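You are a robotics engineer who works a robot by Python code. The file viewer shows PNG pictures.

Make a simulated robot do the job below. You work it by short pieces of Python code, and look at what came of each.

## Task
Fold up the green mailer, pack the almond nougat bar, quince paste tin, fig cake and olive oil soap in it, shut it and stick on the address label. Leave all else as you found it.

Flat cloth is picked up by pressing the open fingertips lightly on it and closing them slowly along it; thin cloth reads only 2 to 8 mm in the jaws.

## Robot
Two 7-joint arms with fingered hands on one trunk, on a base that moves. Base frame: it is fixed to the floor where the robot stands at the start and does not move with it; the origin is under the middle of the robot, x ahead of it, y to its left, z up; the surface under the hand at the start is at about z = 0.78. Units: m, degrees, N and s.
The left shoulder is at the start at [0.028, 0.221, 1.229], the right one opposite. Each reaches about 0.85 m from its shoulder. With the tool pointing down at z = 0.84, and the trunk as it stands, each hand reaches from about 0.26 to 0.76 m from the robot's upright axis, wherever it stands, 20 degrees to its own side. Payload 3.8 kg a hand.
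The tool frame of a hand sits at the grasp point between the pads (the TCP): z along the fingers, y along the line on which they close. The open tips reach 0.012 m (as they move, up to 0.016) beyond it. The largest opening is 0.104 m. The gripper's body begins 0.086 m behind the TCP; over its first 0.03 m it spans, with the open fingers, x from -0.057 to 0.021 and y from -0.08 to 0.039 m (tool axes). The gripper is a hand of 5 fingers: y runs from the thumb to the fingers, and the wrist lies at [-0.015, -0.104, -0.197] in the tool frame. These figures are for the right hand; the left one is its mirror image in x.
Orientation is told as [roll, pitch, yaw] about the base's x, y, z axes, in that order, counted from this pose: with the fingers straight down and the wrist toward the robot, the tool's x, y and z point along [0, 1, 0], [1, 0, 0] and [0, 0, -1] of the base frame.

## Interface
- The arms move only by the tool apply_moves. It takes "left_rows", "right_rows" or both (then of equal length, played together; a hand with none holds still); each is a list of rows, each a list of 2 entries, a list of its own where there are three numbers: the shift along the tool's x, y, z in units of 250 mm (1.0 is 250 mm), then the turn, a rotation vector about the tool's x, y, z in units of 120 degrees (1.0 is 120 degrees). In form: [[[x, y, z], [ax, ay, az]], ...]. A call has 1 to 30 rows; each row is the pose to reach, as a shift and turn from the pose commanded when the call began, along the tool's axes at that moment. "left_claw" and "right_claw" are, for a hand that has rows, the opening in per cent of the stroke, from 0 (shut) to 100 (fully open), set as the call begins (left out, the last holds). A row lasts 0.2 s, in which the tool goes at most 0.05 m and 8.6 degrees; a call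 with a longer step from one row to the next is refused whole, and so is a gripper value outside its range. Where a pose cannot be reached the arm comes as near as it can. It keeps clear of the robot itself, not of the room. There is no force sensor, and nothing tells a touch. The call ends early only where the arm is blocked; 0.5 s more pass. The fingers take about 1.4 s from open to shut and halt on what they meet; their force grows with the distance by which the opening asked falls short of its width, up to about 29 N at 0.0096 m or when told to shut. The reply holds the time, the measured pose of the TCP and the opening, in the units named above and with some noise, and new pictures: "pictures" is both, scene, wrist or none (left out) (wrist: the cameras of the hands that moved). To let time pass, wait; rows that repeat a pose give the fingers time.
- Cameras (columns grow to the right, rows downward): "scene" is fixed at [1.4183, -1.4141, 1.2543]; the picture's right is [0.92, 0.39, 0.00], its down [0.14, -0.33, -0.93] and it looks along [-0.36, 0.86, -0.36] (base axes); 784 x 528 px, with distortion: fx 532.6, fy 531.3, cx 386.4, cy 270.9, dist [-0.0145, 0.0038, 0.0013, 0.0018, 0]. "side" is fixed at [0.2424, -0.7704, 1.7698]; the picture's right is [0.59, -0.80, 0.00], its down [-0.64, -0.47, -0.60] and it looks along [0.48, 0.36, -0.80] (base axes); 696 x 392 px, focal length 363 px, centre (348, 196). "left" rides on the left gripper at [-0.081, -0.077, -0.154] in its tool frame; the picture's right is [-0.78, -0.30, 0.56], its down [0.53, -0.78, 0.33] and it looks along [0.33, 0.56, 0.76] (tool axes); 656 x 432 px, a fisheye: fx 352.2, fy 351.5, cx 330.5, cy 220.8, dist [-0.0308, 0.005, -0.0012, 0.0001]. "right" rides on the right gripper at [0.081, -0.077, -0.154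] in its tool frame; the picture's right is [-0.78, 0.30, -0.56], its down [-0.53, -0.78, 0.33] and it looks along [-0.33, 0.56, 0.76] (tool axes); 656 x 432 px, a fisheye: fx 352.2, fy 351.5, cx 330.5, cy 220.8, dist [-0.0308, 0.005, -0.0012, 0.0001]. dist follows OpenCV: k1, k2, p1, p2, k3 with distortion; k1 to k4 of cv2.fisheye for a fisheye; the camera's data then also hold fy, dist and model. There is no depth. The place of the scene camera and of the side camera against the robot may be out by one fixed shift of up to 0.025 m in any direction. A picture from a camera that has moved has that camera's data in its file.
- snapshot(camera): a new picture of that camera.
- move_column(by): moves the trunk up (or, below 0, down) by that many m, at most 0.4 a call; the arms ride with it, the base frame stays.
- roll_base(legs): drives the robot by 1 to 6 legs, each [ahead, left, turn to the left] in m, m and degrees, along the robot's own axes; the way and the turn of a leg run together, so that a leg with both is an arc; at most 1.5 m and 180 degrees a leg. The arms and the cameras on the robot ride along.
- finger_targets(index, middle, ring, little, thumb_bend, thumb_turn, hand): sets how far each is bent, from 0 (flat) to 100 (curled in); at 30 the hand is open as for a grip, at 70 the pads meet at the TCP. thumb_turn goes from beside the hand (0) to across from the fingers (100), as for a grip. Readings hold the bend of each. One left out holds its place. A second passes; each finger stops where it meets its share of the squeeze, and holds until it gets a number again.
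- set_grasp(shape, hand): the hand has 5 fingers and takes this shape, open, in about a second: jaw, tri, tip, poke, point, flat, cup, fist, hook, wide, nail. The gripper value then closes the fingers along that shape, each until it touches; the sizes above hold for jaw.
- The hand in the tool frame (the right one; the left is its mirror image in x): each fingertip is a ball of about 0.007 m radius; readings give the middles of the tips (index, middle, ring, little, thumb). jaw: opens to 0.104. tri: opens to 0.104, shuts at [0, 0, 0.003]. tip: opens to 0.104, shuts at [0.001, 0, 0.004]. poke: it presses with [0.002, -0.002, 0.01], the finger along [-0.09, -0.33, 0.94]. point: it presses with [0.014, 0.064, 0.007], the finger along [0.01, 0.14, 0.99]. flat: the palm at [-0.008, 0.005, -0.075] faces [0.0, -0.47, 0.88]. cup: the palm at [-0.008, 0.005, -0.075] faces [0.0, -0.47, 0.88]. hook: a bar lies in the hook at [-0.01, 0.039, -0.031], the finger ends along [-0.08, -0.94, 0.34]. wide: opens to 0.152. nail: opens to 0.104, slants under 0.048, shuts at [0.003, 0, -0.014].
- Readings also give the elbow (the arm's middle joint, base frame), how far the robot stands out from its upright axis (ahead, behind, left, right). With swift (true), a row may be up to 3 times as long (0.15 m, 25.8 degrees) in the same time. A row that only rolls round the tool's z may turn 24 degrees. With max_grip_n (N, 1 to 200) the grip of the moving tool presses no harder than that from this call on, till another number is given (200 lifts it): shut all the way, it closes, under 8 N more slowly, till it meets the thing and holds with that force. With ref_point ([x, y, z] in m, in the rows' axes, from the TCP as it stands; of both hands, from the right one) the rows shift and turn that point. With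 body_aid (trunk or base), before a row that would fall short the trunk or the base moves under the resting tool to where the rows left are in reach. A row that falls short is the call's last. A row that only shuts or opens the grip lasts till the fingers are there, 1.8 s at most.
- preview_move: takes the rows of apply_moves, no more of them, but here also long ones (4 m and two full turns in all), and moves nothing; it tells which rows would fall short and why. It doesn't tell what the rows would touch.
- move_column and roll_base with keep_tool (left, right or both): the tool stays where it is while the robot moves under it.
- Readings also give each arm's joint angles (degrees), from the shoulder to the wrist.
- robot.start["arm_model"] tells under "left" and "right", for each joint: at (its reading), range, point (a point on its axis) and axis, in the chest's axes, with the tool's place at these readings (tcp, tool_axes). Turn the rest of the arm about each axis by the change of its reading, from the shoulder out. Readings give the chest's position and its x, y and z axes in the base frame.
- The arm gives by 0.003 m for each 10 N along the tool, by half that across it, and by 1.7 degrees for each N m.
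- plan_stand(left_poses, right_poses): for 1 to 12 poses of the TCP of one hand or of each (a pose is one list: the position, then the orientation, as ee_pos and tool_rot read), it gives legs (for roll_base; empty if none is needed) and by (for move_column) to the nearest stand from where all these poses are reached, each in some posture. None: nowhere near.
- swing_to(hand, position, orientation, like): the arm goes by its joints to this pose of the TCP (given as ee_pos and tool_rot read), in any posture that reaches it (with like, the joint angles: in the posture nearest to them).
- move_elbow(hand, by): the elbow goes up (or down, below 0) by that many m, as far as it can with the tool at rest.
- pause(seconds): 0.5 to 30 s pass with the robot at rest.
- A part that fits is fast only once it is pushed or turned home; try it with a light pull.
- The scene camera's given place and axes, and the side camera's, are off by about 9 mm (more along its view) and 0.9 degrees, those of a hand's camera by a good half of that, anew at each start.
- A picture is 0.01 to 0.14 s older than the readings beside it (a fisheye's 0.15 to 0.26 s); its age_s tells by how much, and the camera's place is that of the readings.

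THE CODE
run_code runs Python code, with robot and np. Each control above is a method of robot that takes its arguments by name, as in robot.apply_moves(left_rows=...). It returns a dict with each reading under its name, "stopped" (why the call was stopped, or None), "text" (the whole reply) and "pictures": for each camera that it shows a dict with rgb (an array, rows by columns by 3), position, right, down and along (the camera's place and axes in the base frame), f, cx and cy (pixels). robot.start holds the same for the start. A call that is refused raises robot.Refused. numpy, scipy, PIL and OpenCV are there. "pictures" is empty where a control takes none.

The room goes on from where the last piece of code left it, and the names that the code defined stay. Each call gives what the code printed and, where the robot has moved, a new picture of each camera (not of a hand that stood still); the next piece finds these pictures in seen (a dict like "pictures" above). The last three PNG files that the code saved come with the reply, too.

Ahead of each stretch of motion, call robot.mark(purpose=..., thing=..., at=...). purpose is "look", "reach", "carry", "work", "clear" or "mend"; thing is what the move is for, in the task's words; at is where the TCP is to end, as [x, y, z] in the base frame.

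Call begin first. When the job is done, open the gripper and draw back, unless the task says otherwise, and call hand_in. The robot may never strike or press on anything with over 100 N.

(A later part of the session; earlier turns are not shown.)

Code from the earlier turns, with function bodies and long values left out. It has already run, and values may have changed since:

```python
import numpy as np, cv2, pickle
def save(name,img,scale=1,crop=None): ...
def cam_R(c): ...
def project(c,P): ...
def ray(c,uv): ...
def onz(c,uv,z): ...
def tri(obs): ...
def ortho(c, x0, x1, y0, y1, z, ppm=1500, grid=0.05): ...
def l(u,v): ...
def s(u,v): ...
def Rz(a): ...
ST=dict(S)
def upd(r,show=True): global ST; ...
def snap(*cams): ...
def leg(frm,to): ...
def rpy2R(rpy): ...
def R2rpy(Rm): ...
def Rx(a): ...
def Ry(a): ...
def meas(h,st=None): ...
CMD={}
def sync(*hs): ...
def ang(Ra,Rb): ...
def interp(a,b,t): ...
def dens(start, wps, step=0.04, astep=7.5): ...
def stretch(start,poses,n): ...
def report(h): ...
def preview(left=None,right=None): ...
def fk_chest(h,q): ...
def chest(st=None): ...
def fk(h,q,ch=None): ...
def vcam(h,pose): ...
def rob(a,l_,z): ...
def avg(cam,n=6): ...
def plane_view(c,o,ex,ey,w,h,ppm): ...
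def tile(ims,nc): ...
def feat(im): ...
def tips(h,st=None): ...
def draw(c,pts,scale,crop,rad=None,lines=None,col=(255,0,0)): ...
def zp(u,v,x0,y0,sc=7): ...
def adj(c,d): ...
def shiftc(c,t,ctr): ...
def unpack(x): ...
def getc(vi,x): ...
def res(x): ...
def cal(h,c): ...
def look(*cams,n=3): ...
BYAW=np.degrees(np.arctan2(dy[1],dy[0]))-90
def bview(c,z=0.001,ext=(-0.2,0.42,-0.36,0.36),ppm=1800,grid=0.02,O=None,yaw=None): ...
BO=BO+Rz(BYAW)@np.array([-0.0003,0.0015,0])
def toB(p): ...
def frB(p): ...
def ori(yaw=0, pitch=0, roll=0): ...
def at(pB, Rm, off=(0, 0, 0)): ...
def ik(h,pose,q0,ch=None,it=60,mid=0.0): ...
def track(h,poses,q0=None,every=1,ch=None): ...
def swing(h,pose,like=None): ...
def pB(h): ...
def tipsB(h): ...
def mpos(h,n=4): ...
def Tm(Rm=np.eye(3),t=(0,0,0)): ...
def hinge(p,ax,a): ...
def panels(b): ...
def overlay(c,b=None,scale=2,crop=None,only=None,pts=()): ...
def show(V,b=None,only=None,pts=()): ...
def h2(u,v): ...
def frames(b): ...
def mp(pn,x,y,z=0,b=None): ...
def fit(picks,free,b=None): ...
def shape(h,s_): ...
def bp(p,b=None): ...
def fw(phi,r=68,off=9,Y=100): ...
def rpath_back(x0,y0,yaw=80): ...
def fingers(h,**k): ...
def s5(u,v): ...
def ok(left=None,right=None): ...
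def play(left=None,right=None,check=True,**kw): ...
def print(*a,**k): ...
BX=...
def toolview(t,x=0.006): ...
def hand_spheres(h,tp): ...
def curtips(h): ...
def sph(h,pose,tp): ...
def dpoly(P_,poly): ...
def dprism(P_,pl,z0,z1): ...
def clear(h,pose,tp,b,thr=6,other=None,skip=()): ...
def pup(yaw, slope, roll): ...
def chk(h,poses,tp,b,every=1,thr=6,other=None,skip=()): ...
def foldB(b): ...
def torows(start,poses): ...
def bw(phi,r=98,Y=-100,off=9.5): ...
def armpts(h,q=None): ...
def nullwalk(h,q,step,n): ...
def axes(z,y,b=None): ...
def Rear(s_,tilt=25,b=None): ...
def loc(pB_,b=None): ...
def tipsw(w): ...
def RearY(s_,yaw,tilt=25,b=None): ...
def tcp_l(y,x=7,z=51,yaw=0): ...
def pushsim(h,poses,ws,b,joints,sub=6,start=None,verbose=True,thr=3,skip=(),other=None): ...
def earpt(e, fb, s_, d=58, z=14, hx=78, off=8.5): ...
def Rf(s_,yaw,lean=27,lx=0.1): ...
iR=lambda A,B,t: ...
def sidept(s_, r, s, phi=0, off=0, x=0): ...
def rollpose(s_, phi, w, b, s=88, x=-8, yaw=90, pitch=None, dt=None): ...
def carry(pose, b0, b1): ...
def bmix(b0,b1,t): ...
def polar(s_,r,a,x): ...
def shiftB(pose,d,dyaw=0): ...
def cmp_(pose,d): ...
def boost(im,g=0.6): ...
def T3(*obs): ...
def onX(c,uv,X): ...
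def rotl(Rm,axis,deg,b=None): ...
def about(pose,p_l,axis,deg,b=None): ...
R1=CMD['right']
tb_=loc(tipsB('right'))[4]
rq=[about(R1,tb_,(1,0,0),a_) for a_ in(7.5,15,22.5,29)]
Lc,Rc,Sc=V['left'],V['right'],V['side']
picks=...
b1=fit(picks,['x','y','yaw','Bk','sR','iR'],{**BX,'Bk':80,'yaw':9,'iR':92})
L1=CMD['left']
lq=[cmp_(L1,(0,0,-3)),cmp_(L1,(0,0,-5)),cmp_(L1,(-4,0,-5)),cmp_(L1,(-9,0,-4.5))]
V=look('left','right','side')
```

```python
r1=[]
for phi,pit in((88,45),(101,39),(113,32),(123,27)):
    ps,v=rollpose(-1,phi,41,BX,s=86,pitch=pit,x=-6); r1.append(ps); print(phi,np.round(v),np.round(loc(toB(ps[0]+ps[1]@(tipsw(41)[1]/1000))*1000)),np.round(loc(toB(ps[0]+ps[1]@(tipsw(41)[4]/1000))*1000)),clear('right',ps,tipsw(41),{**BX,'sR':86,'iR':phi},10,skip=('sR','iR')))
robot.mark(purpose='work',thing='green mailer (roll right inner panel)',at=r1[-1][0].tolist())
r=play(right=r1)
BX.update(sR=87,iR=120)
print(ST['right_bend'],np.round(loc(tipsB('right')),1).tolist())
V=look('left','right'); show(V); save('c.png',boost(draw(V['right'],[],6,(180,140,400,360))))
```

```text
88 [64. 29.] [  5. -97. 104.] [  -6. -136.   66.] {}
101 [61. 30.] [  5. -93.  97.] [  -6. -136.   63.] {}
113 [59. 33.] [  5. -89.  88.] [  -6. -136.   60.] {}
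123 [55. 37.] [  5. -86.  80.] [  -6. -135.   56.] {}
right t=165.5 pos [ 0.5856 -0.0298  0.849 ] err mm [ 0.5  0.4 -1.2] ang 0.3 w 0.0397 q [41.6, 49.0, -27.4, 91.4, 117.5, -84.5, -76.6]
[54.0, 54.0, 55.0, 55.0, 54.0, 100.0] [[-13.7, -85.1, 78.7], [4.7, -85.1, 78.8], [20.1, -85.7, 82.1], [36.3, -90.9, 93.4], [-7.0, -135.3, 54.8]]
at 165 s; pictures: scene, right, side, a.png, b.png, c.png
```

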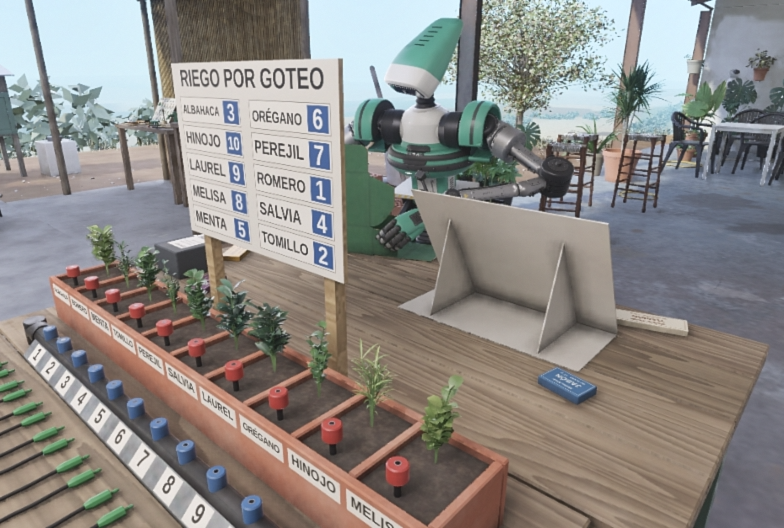

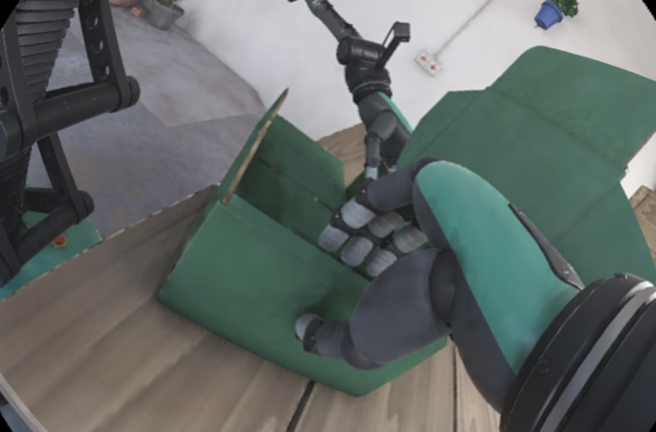

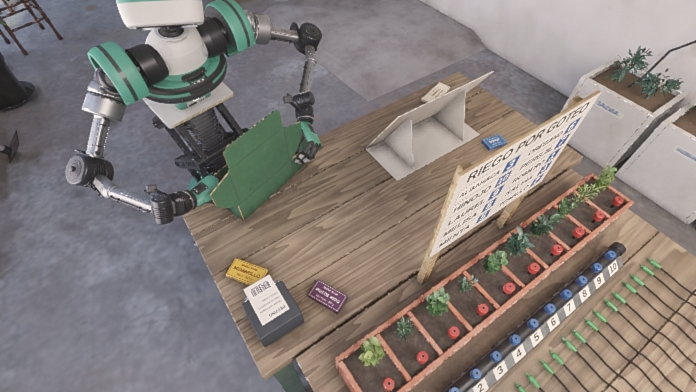

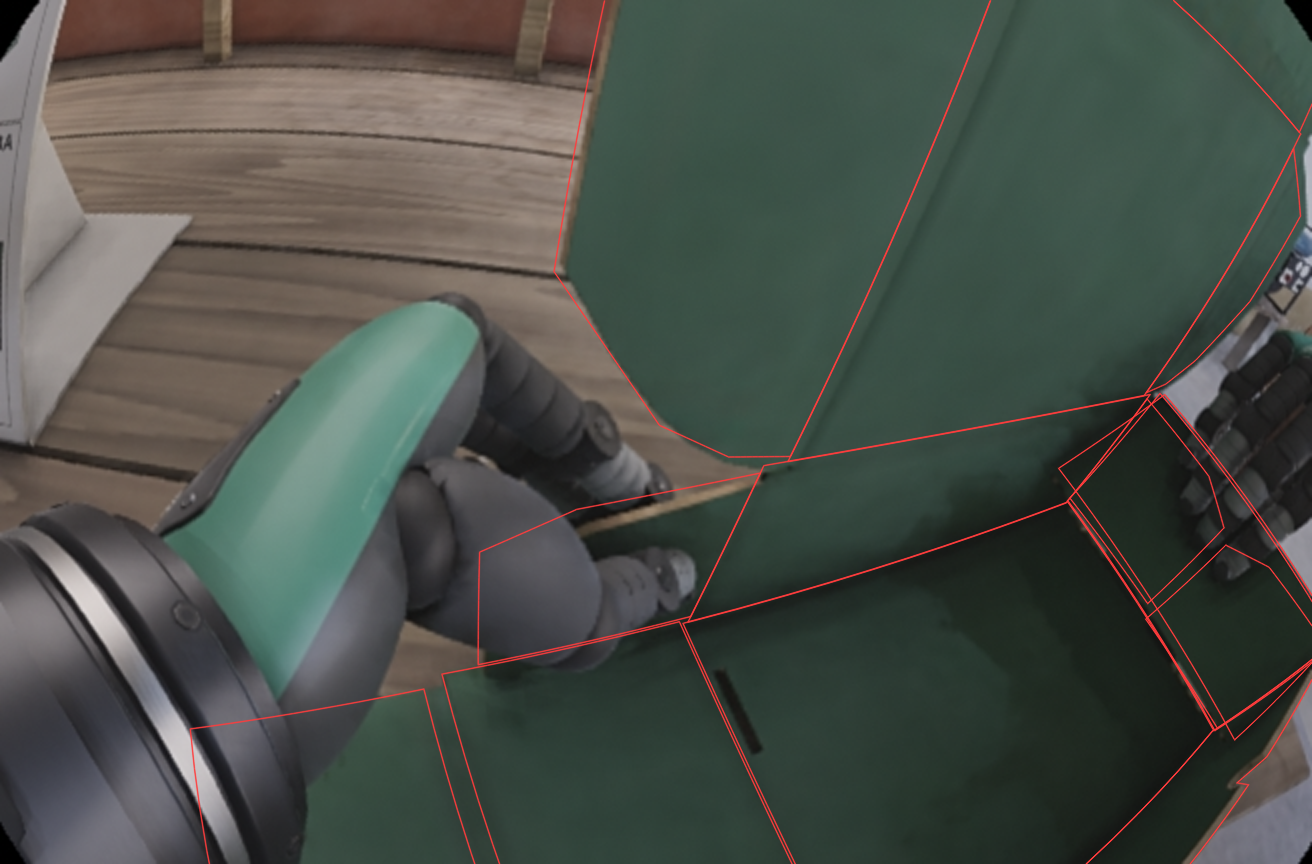

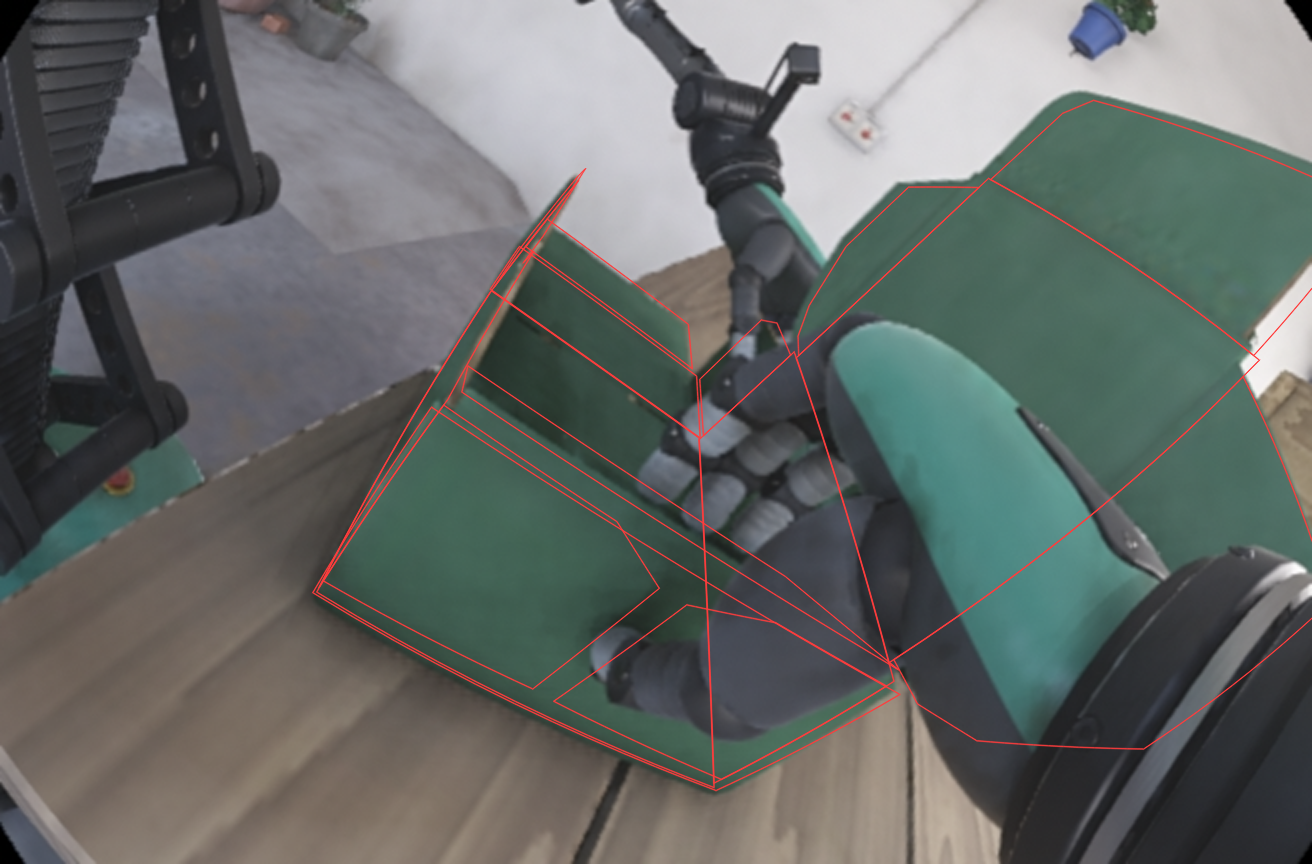

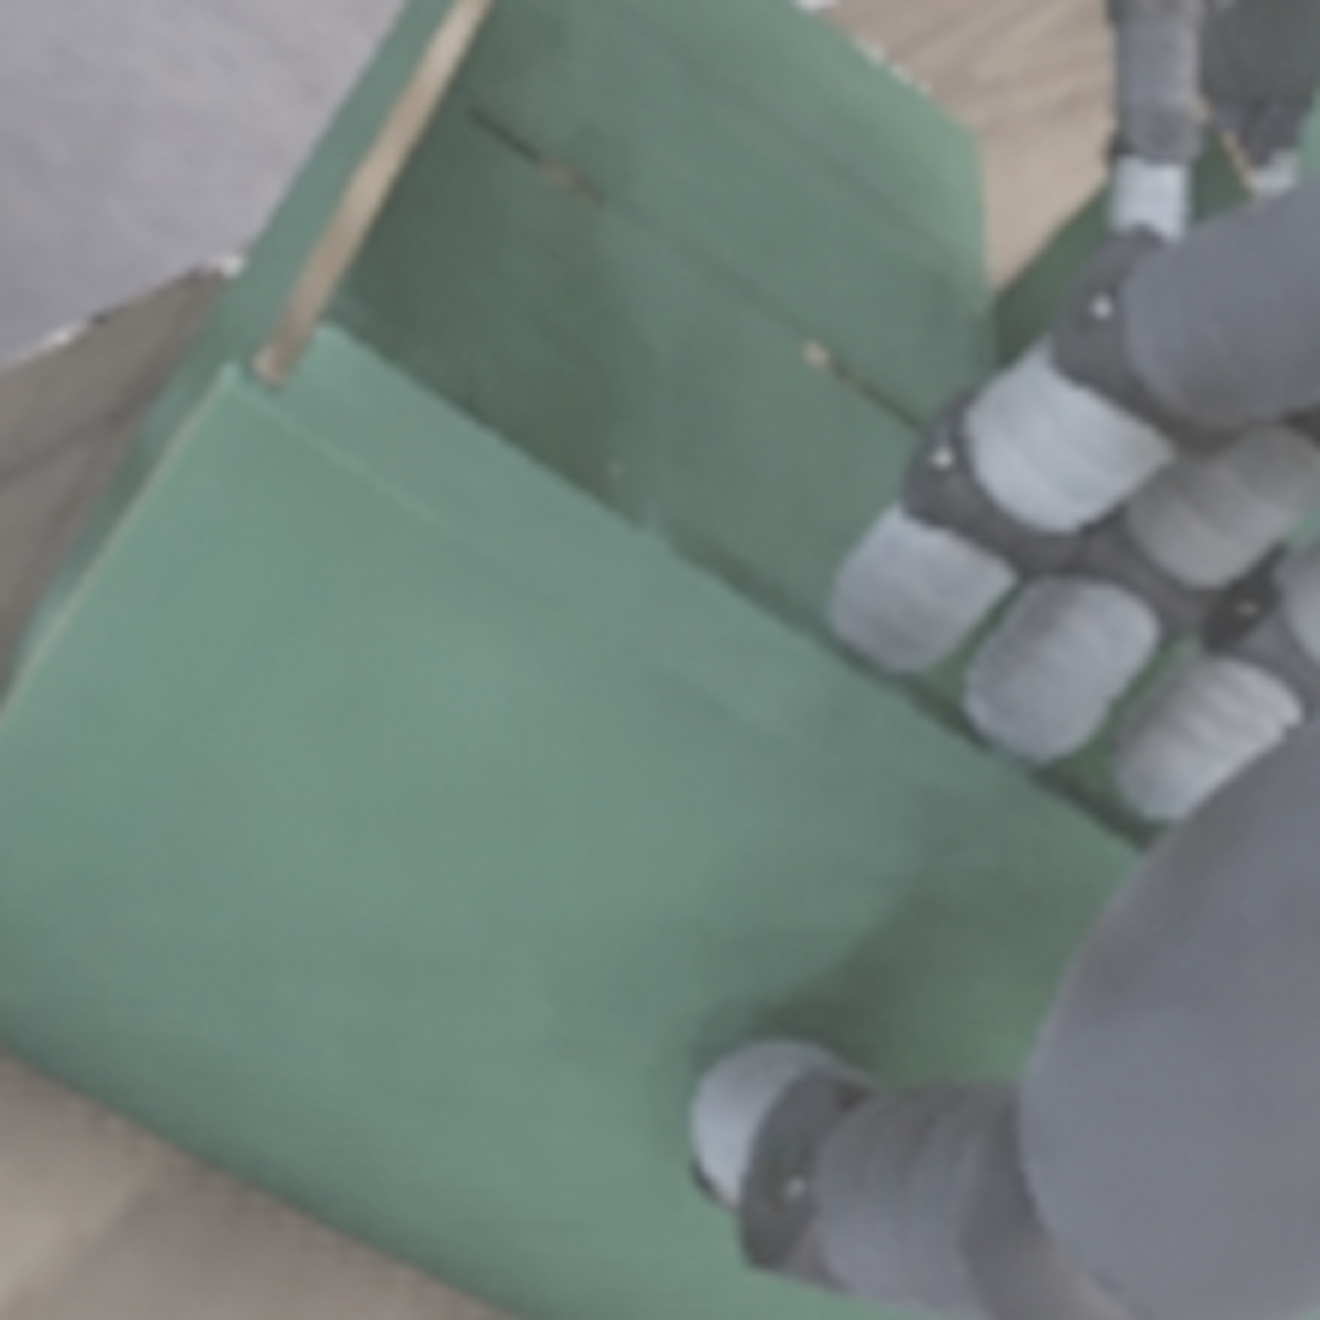

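```python
r1=[]
for phi,pit in((132,22),(140,17),(146,13)):
    ps,v=rollpose(-1,phi,40,BX,s=86,pitch=pit,x=-6); r1.append(ps); print(phi,np.round(v),np.round(loc(toB(ps[0]+ps[1]@(tipsw(41)[1]/1000))*1000)),np.round(loc(toB(ps[0]+ps[1]@(tipsw(41)[4]/1000))*1000)),clear('right',ps,tipsw(41),{**BX,'sR':86,'iR':phi},10,skip=('sR','iR')))
r=play(right=r1)
BX.update(sR=87,iR=145,Bk=90)
print(ST['right_bend'],np.round(loc(tipsB('right')),1).tolist())
V=look('left','right'); show(V); save('c.png',boost(draw(V['left'],[],8,(510,170,656,400))))
```

```text
132 [51. 41.] [  5. -85.  72.] [  -6. -136.   52.] {}
140 [45. 48.] [  5. -83.  62.] [  -6. -135.   46.] {}
146 [39. 55.] [  5. -81.  52.] [  -6. -135.   40.] {'thumbT/eBR': 10}
right t=166.6 pos [ 0.588  -0.0303  0.8271] err mm [-0.7 -0.1 -0.9] ang 0.4 w 0.0408 q [45.7, 49.8, -33.4, 96.8, 105.2, -83.2, -69.2]
[55.0, 55.0, 55.0, 55.0, 54.0, 100.0] [[-12.3, -81.5, 49.5], [5.2, -81.3, 50.3], [20.6, -81.2, 53.7], [36.9, -83.5, 65.8], [-6.6, -135.9, 39.3]]
at 167 s; pictures: scene, right, side, a.png, b.png, c.png
```

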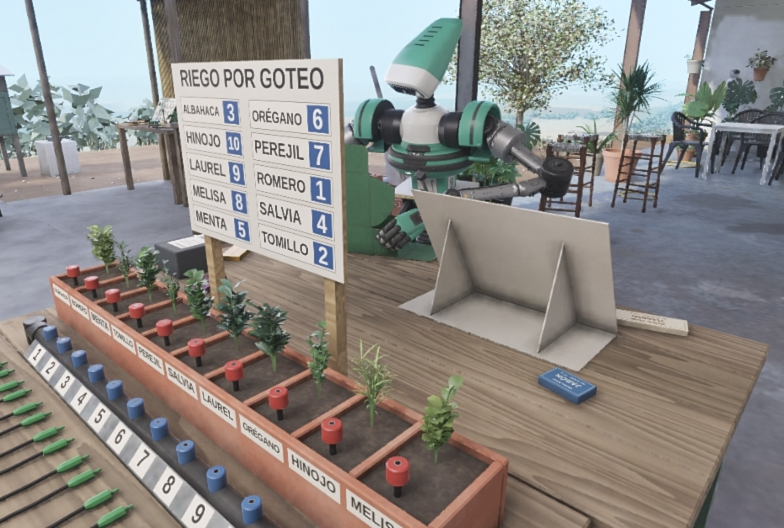

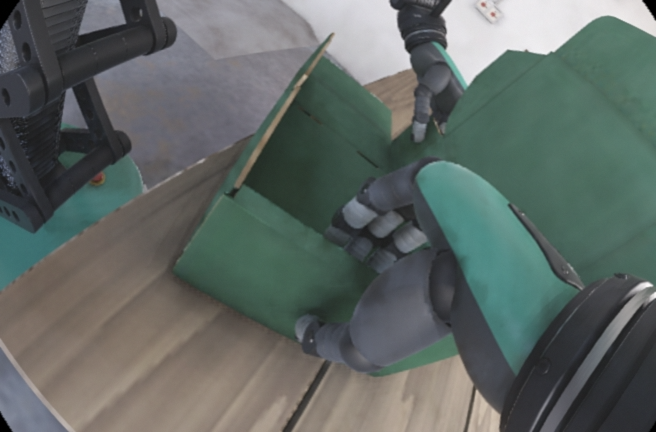

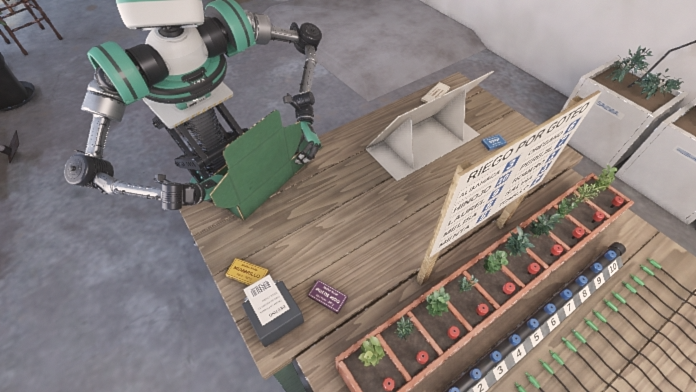

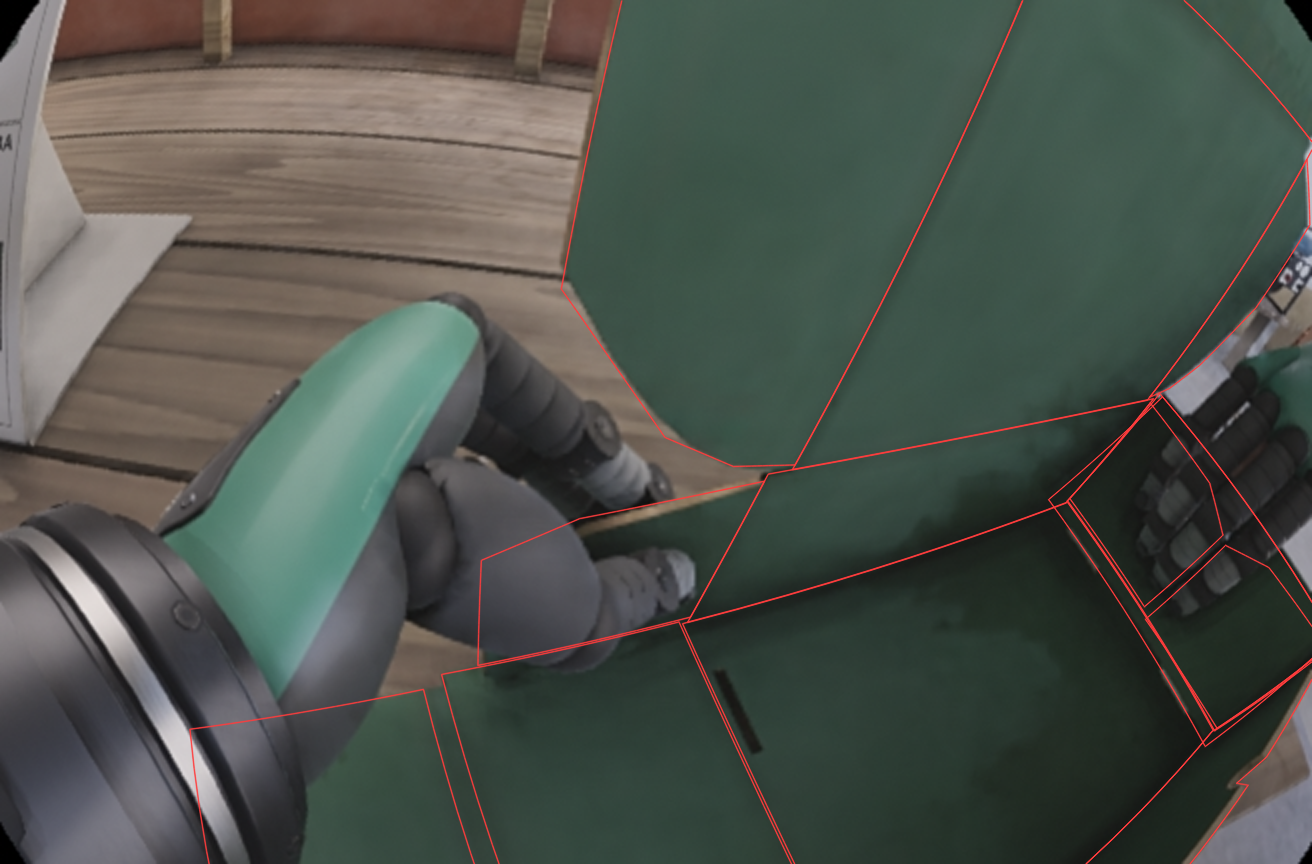

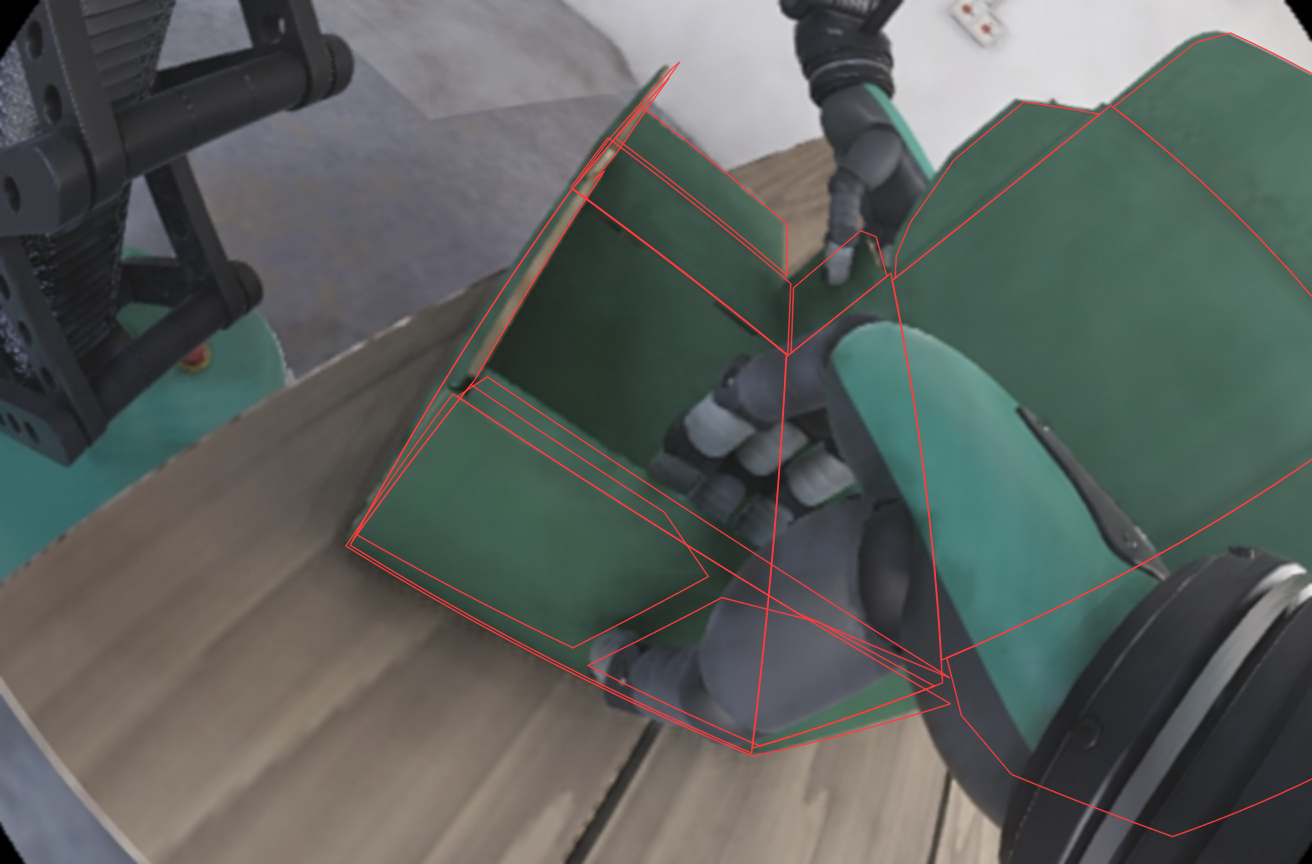

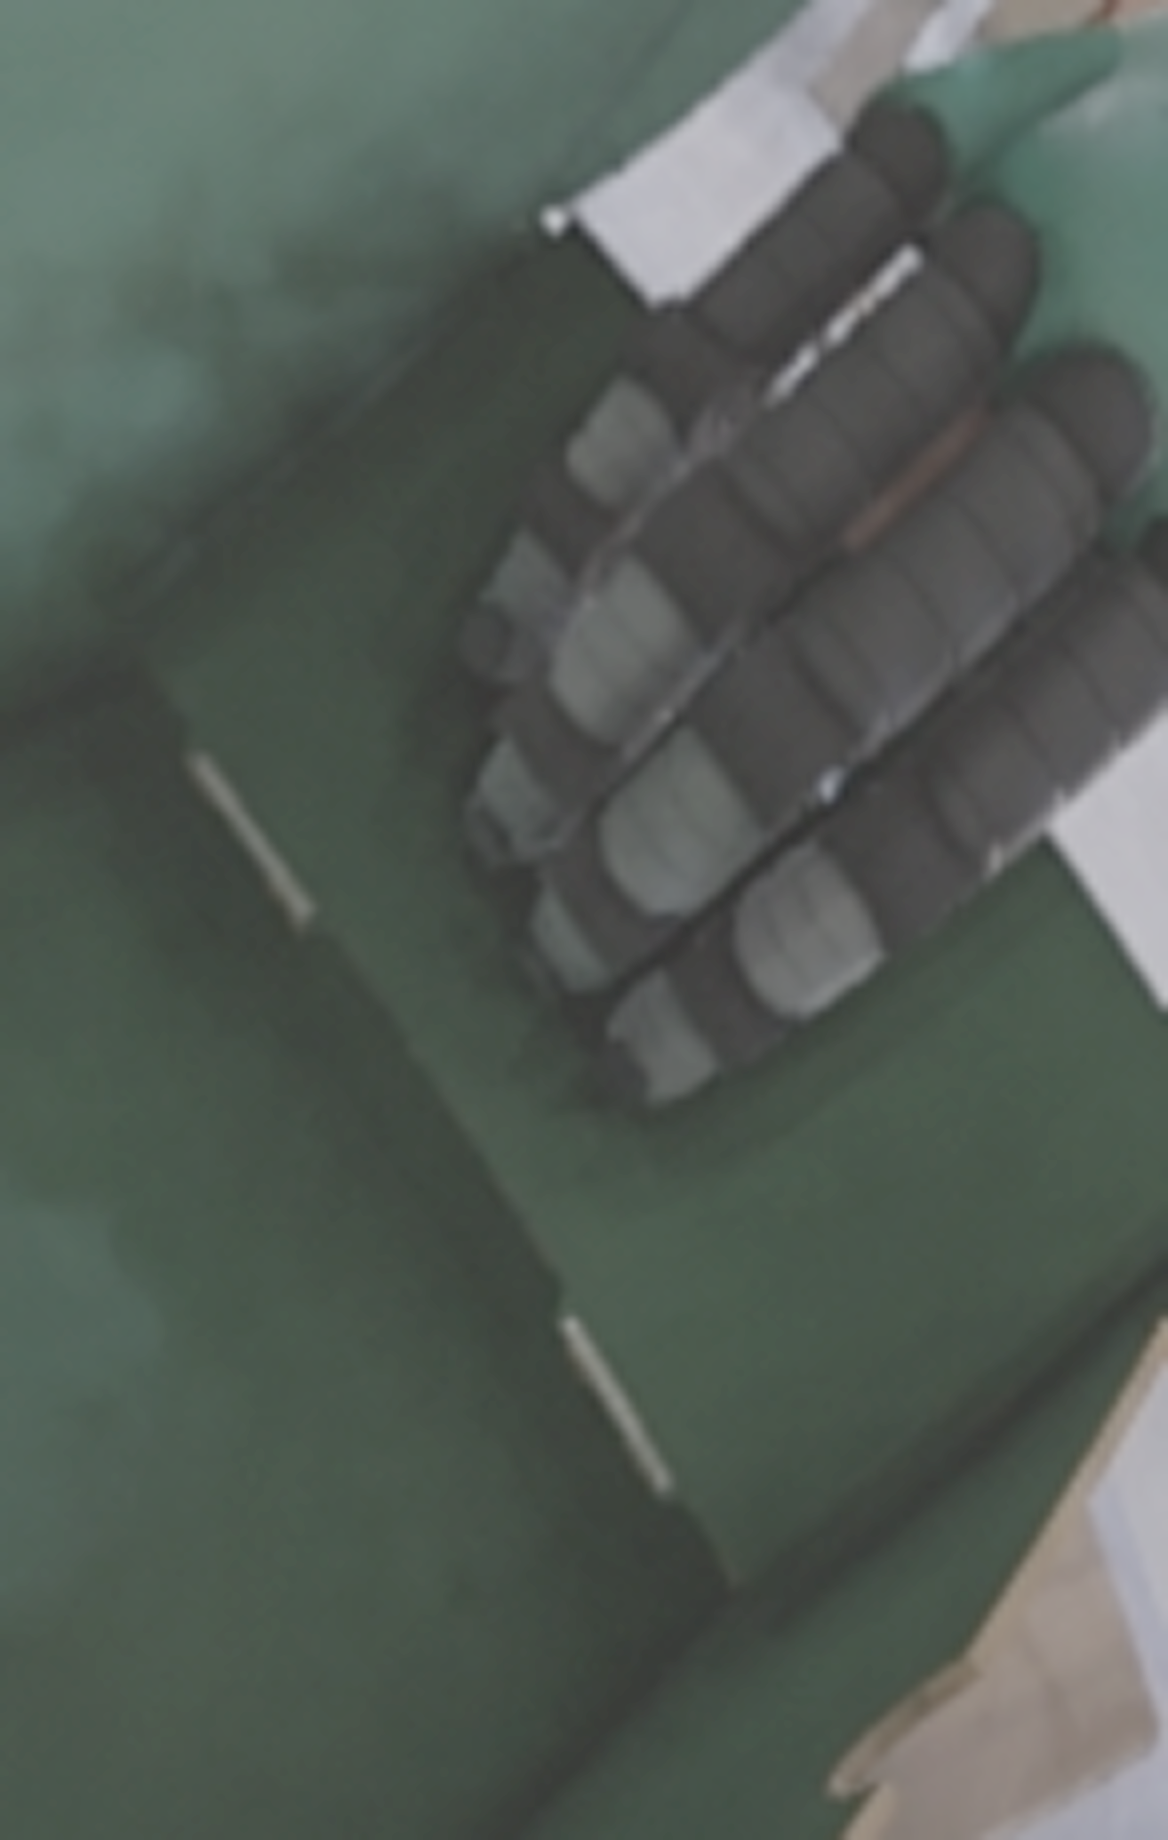

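```python
robot.mark(purpose='work',thing='green mailer (press right inner panel home)',at=CMD['right'][0].tolist())
fingers('right',index=80,middle=80,ring=80,little=76)
report('right')
print(np.round(loc(tipsB('right')),1).tolist())
BX.update(sR=89,iR=178)
V=look('left','right'); show(V); save('c.png',boost(draw(V['left'],[],8,(510,170,656,400))))
```

```text
[75.0, 60.0, 76.0, 77.0, 55.0, 100.0] [[0.0068, -0.0018, -0.0042], [-0.0122, 0.0175, 0.0063], [-0.0242, -0.0038, -0.0122], [-0.0374, -0.0037, -0.0218], [-0.0004, -0.0317, 0.0031]]
right t=167.9 pos [ 0.5912 -0.0285  0.8269] err mm [ 2.5  1.7 -1.1] ang 1.0 w 0.0158 q [46.1, 49.3, -34.0, 96.5, 104.9, -83.7, -69.3]
[[-14.5, -108.0, 51.7], [4.3, -86.7, 45.4], [16.6, -111.3, 58.8], [29.9, -113.2, 68.1], [-7.0, -135.5, 38.1]]
at 168 s; pictures: scene, right, left, side, a.png, b.png, c.png
```

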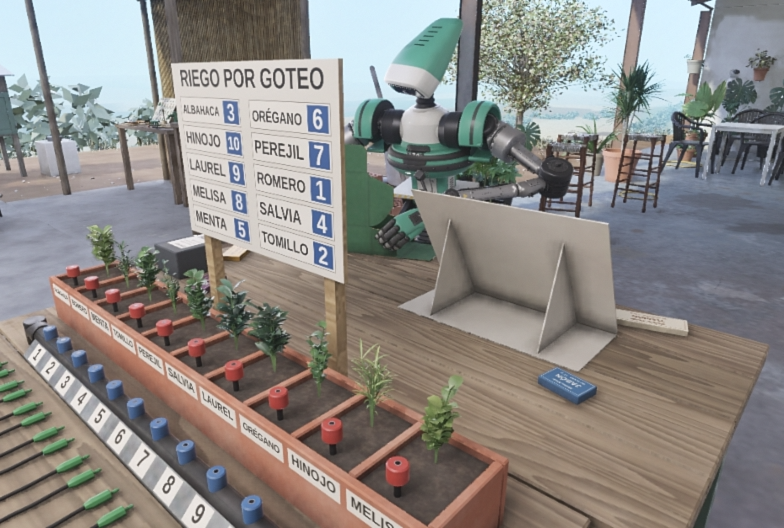

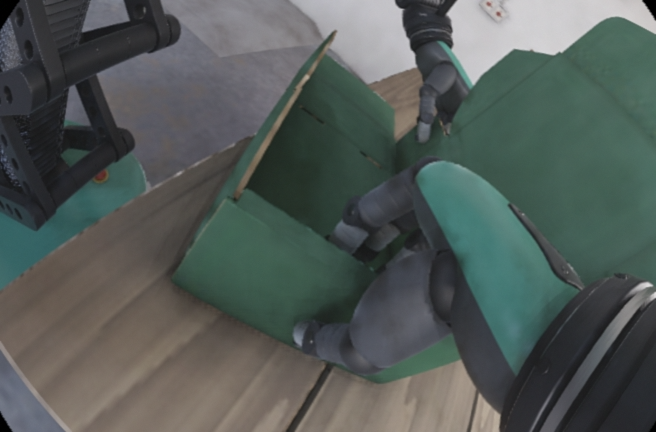

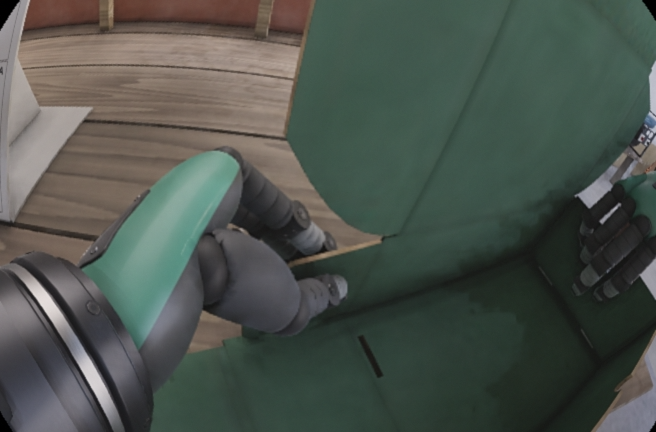

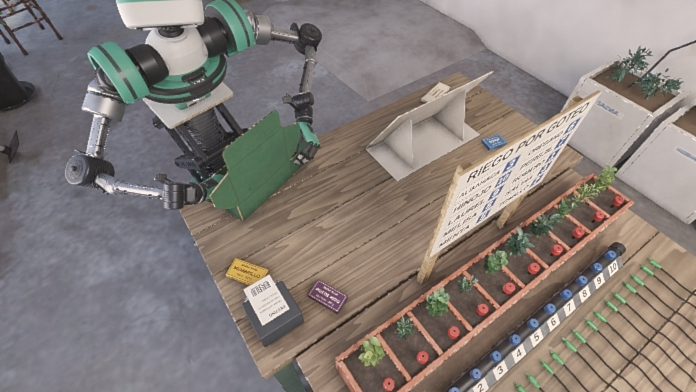

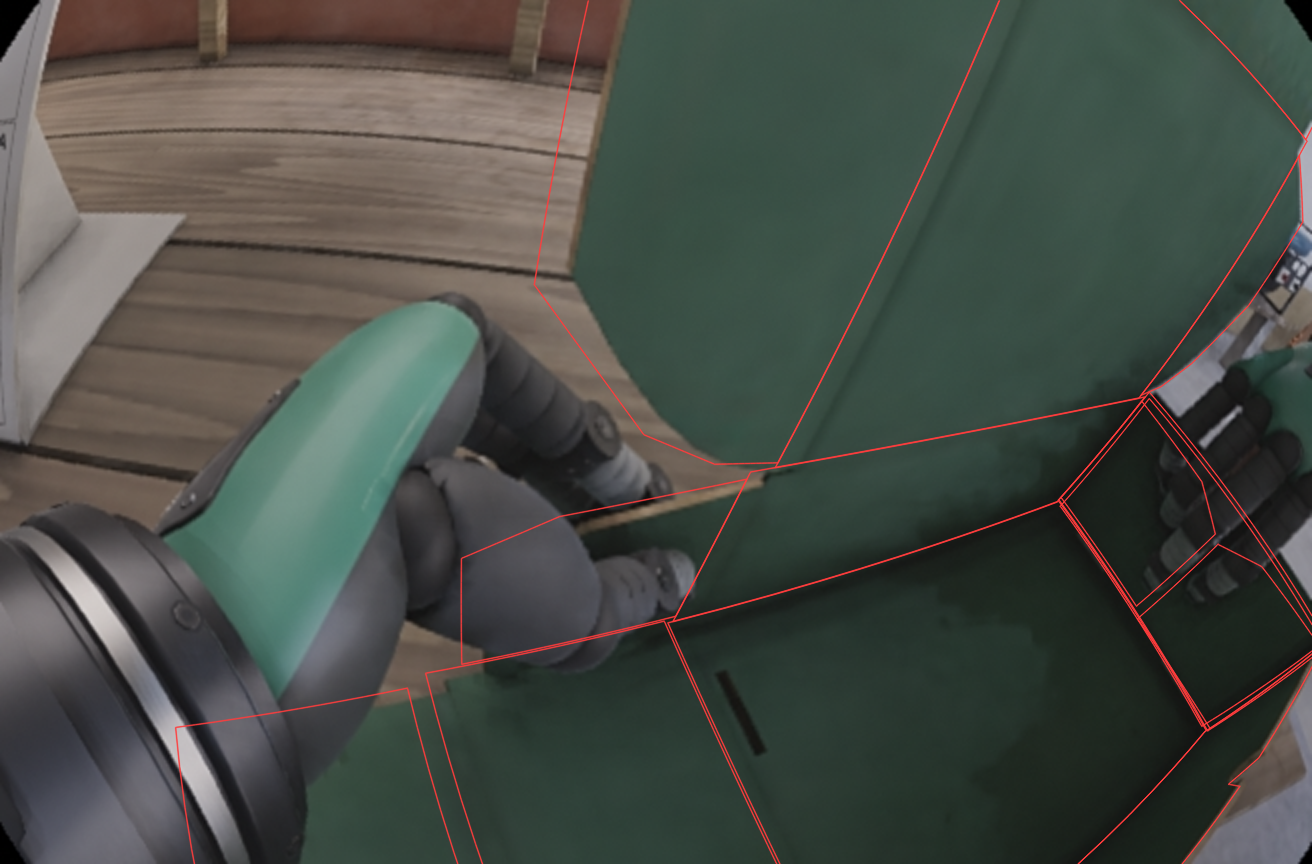

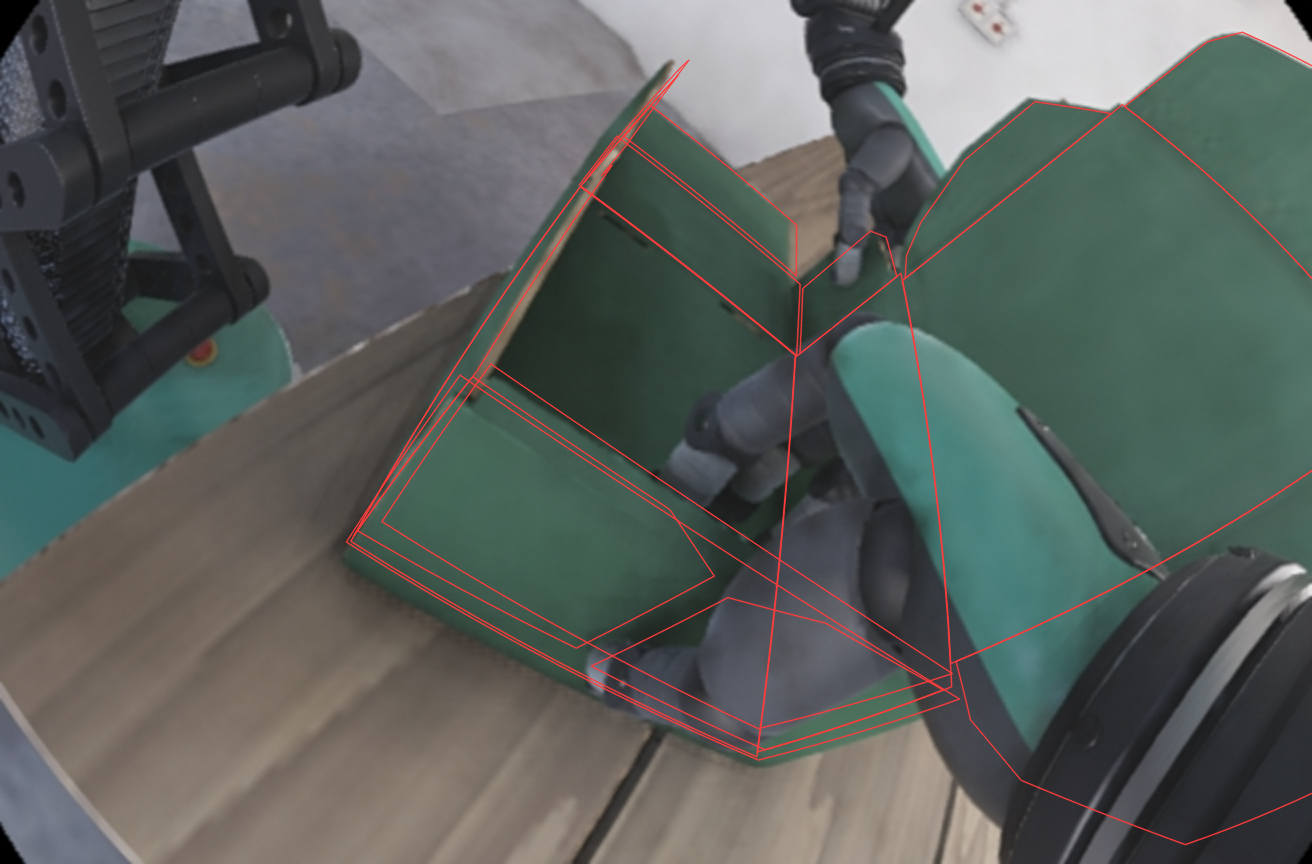

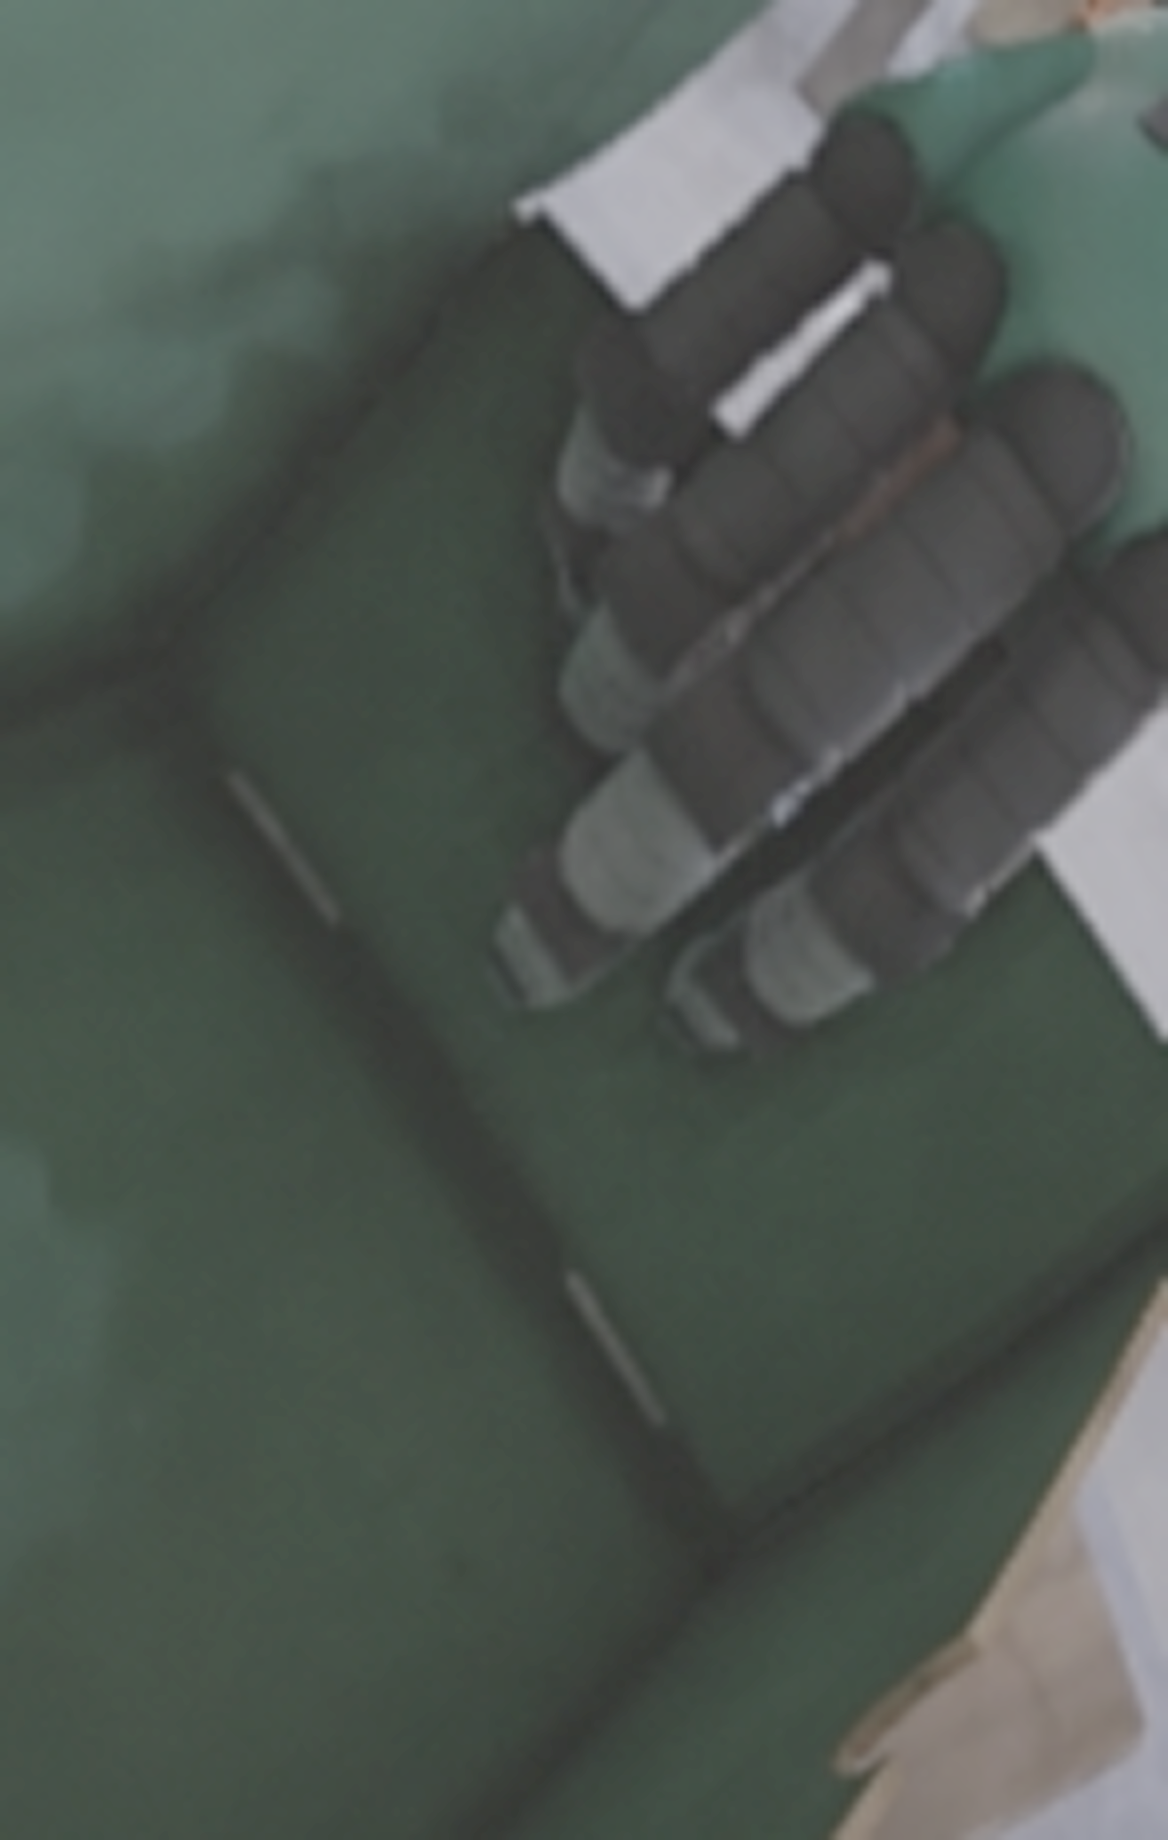

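```python
V=look('left','right','side',n=5); Lc,Rc,Sc=V['left'],V['right'],V['side']
picks=[(Lc,h2(740,713),'base',(42.5,118)),(Lc,h2(767,474),'Bk',(162,120)),(Lc,h2(447,682),'sL',(80,208)),(Lc,(545.2,275.2),'iR',(42.5,-297)),(Lc,(586.7,337.7),'iR',(-42.5,-297)),(Lc,(577,196),'iR',(75,-215)),
(Rc,h2(760,767),'sR',(80,-123)),(Rc,h2(344,558),'sR',(-80,-123)),(Rc,h2(453,398),'sR',(-80,-208)),(Rc,h2(490,378),'iR',(-75,-215)),(Rc,h2(625,228),'base',(-42.5,118)),(Rc,h2(742,317),'base',(42.5,118)),(Rc,h2(1117,105),'tuck',(317,109))]
b1=fit(picks,['x','y','yaw','Bk','sR','iR'])
b2=fit(picks,['x','y','yaw','Bk','sR','iR','roll','z'],b1)
BX.update(b1); show({'left':Lc,'right':Rc})
print(np.round(loc(mp('iR',0,-296)),1),np.round(loc(tipsB('right')),1).tolist()); report('left')
save('c.png',boost(draw(V['left'],[bp(p)/1000@Rz(BYAW).T+BO for p in[(42.5,-118,2),(-42.5,-118,2),(42.5,-108,2),(-42.5,-108,2)]],10,(520,250,620,380)),0.5))
```

```text
{'x': -73.2, 'y': -65.1, 'yaw': 8.9, 'Bk': 89.9, 'sR': 89.5, 'iR': 175.4} res [-3.6  0.  -0.5  1.7 -4.1  0.3 -0.2 -0.4 -0.3  0.2 -1.7  2.5 -0.7  1.  -2.1  1.   0.  -1.2 -0.5  3.7 -0.   1.2  1.3  2.7  3.7 -0.3]
{'x': -73.6, 'y': -65.7, 'yaw': 9.0, 'Bk': 89.5, 'sR': 88.4, 'iR': 171.5, 'roll': -0.3, 'z': 3.7} res [-2.   0.1  0.3  0.4 -3.2  0.9 -0.2 -0.9  0.4  0.6  0.6  0.7  1.2  0.8 -2.1  0.2 -0.  -1.7  0.1  2.6 -0.   0.3  1.5  1.9  4.9 -0.3]
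[   0.  -109.5    6.7] [[-15.1, -103.0, 51.7], [4.0, -82.0, 45.4], [15.9, -106.7, 58.8], [29.2, -108.8, 68.1], [-8.1, -130.6, 38.1]]
left t=167.9 pos [ 0.8393 -0.1138  0.8366] err mm [-3.4  0.4  3.7] ang 0.5 w 0.0002 q [45.3, 65.2, -56.7, 120.3, 39.9, -24.2, 86.1]
at 168 s; pictures: a.png, b.png, c.png
```

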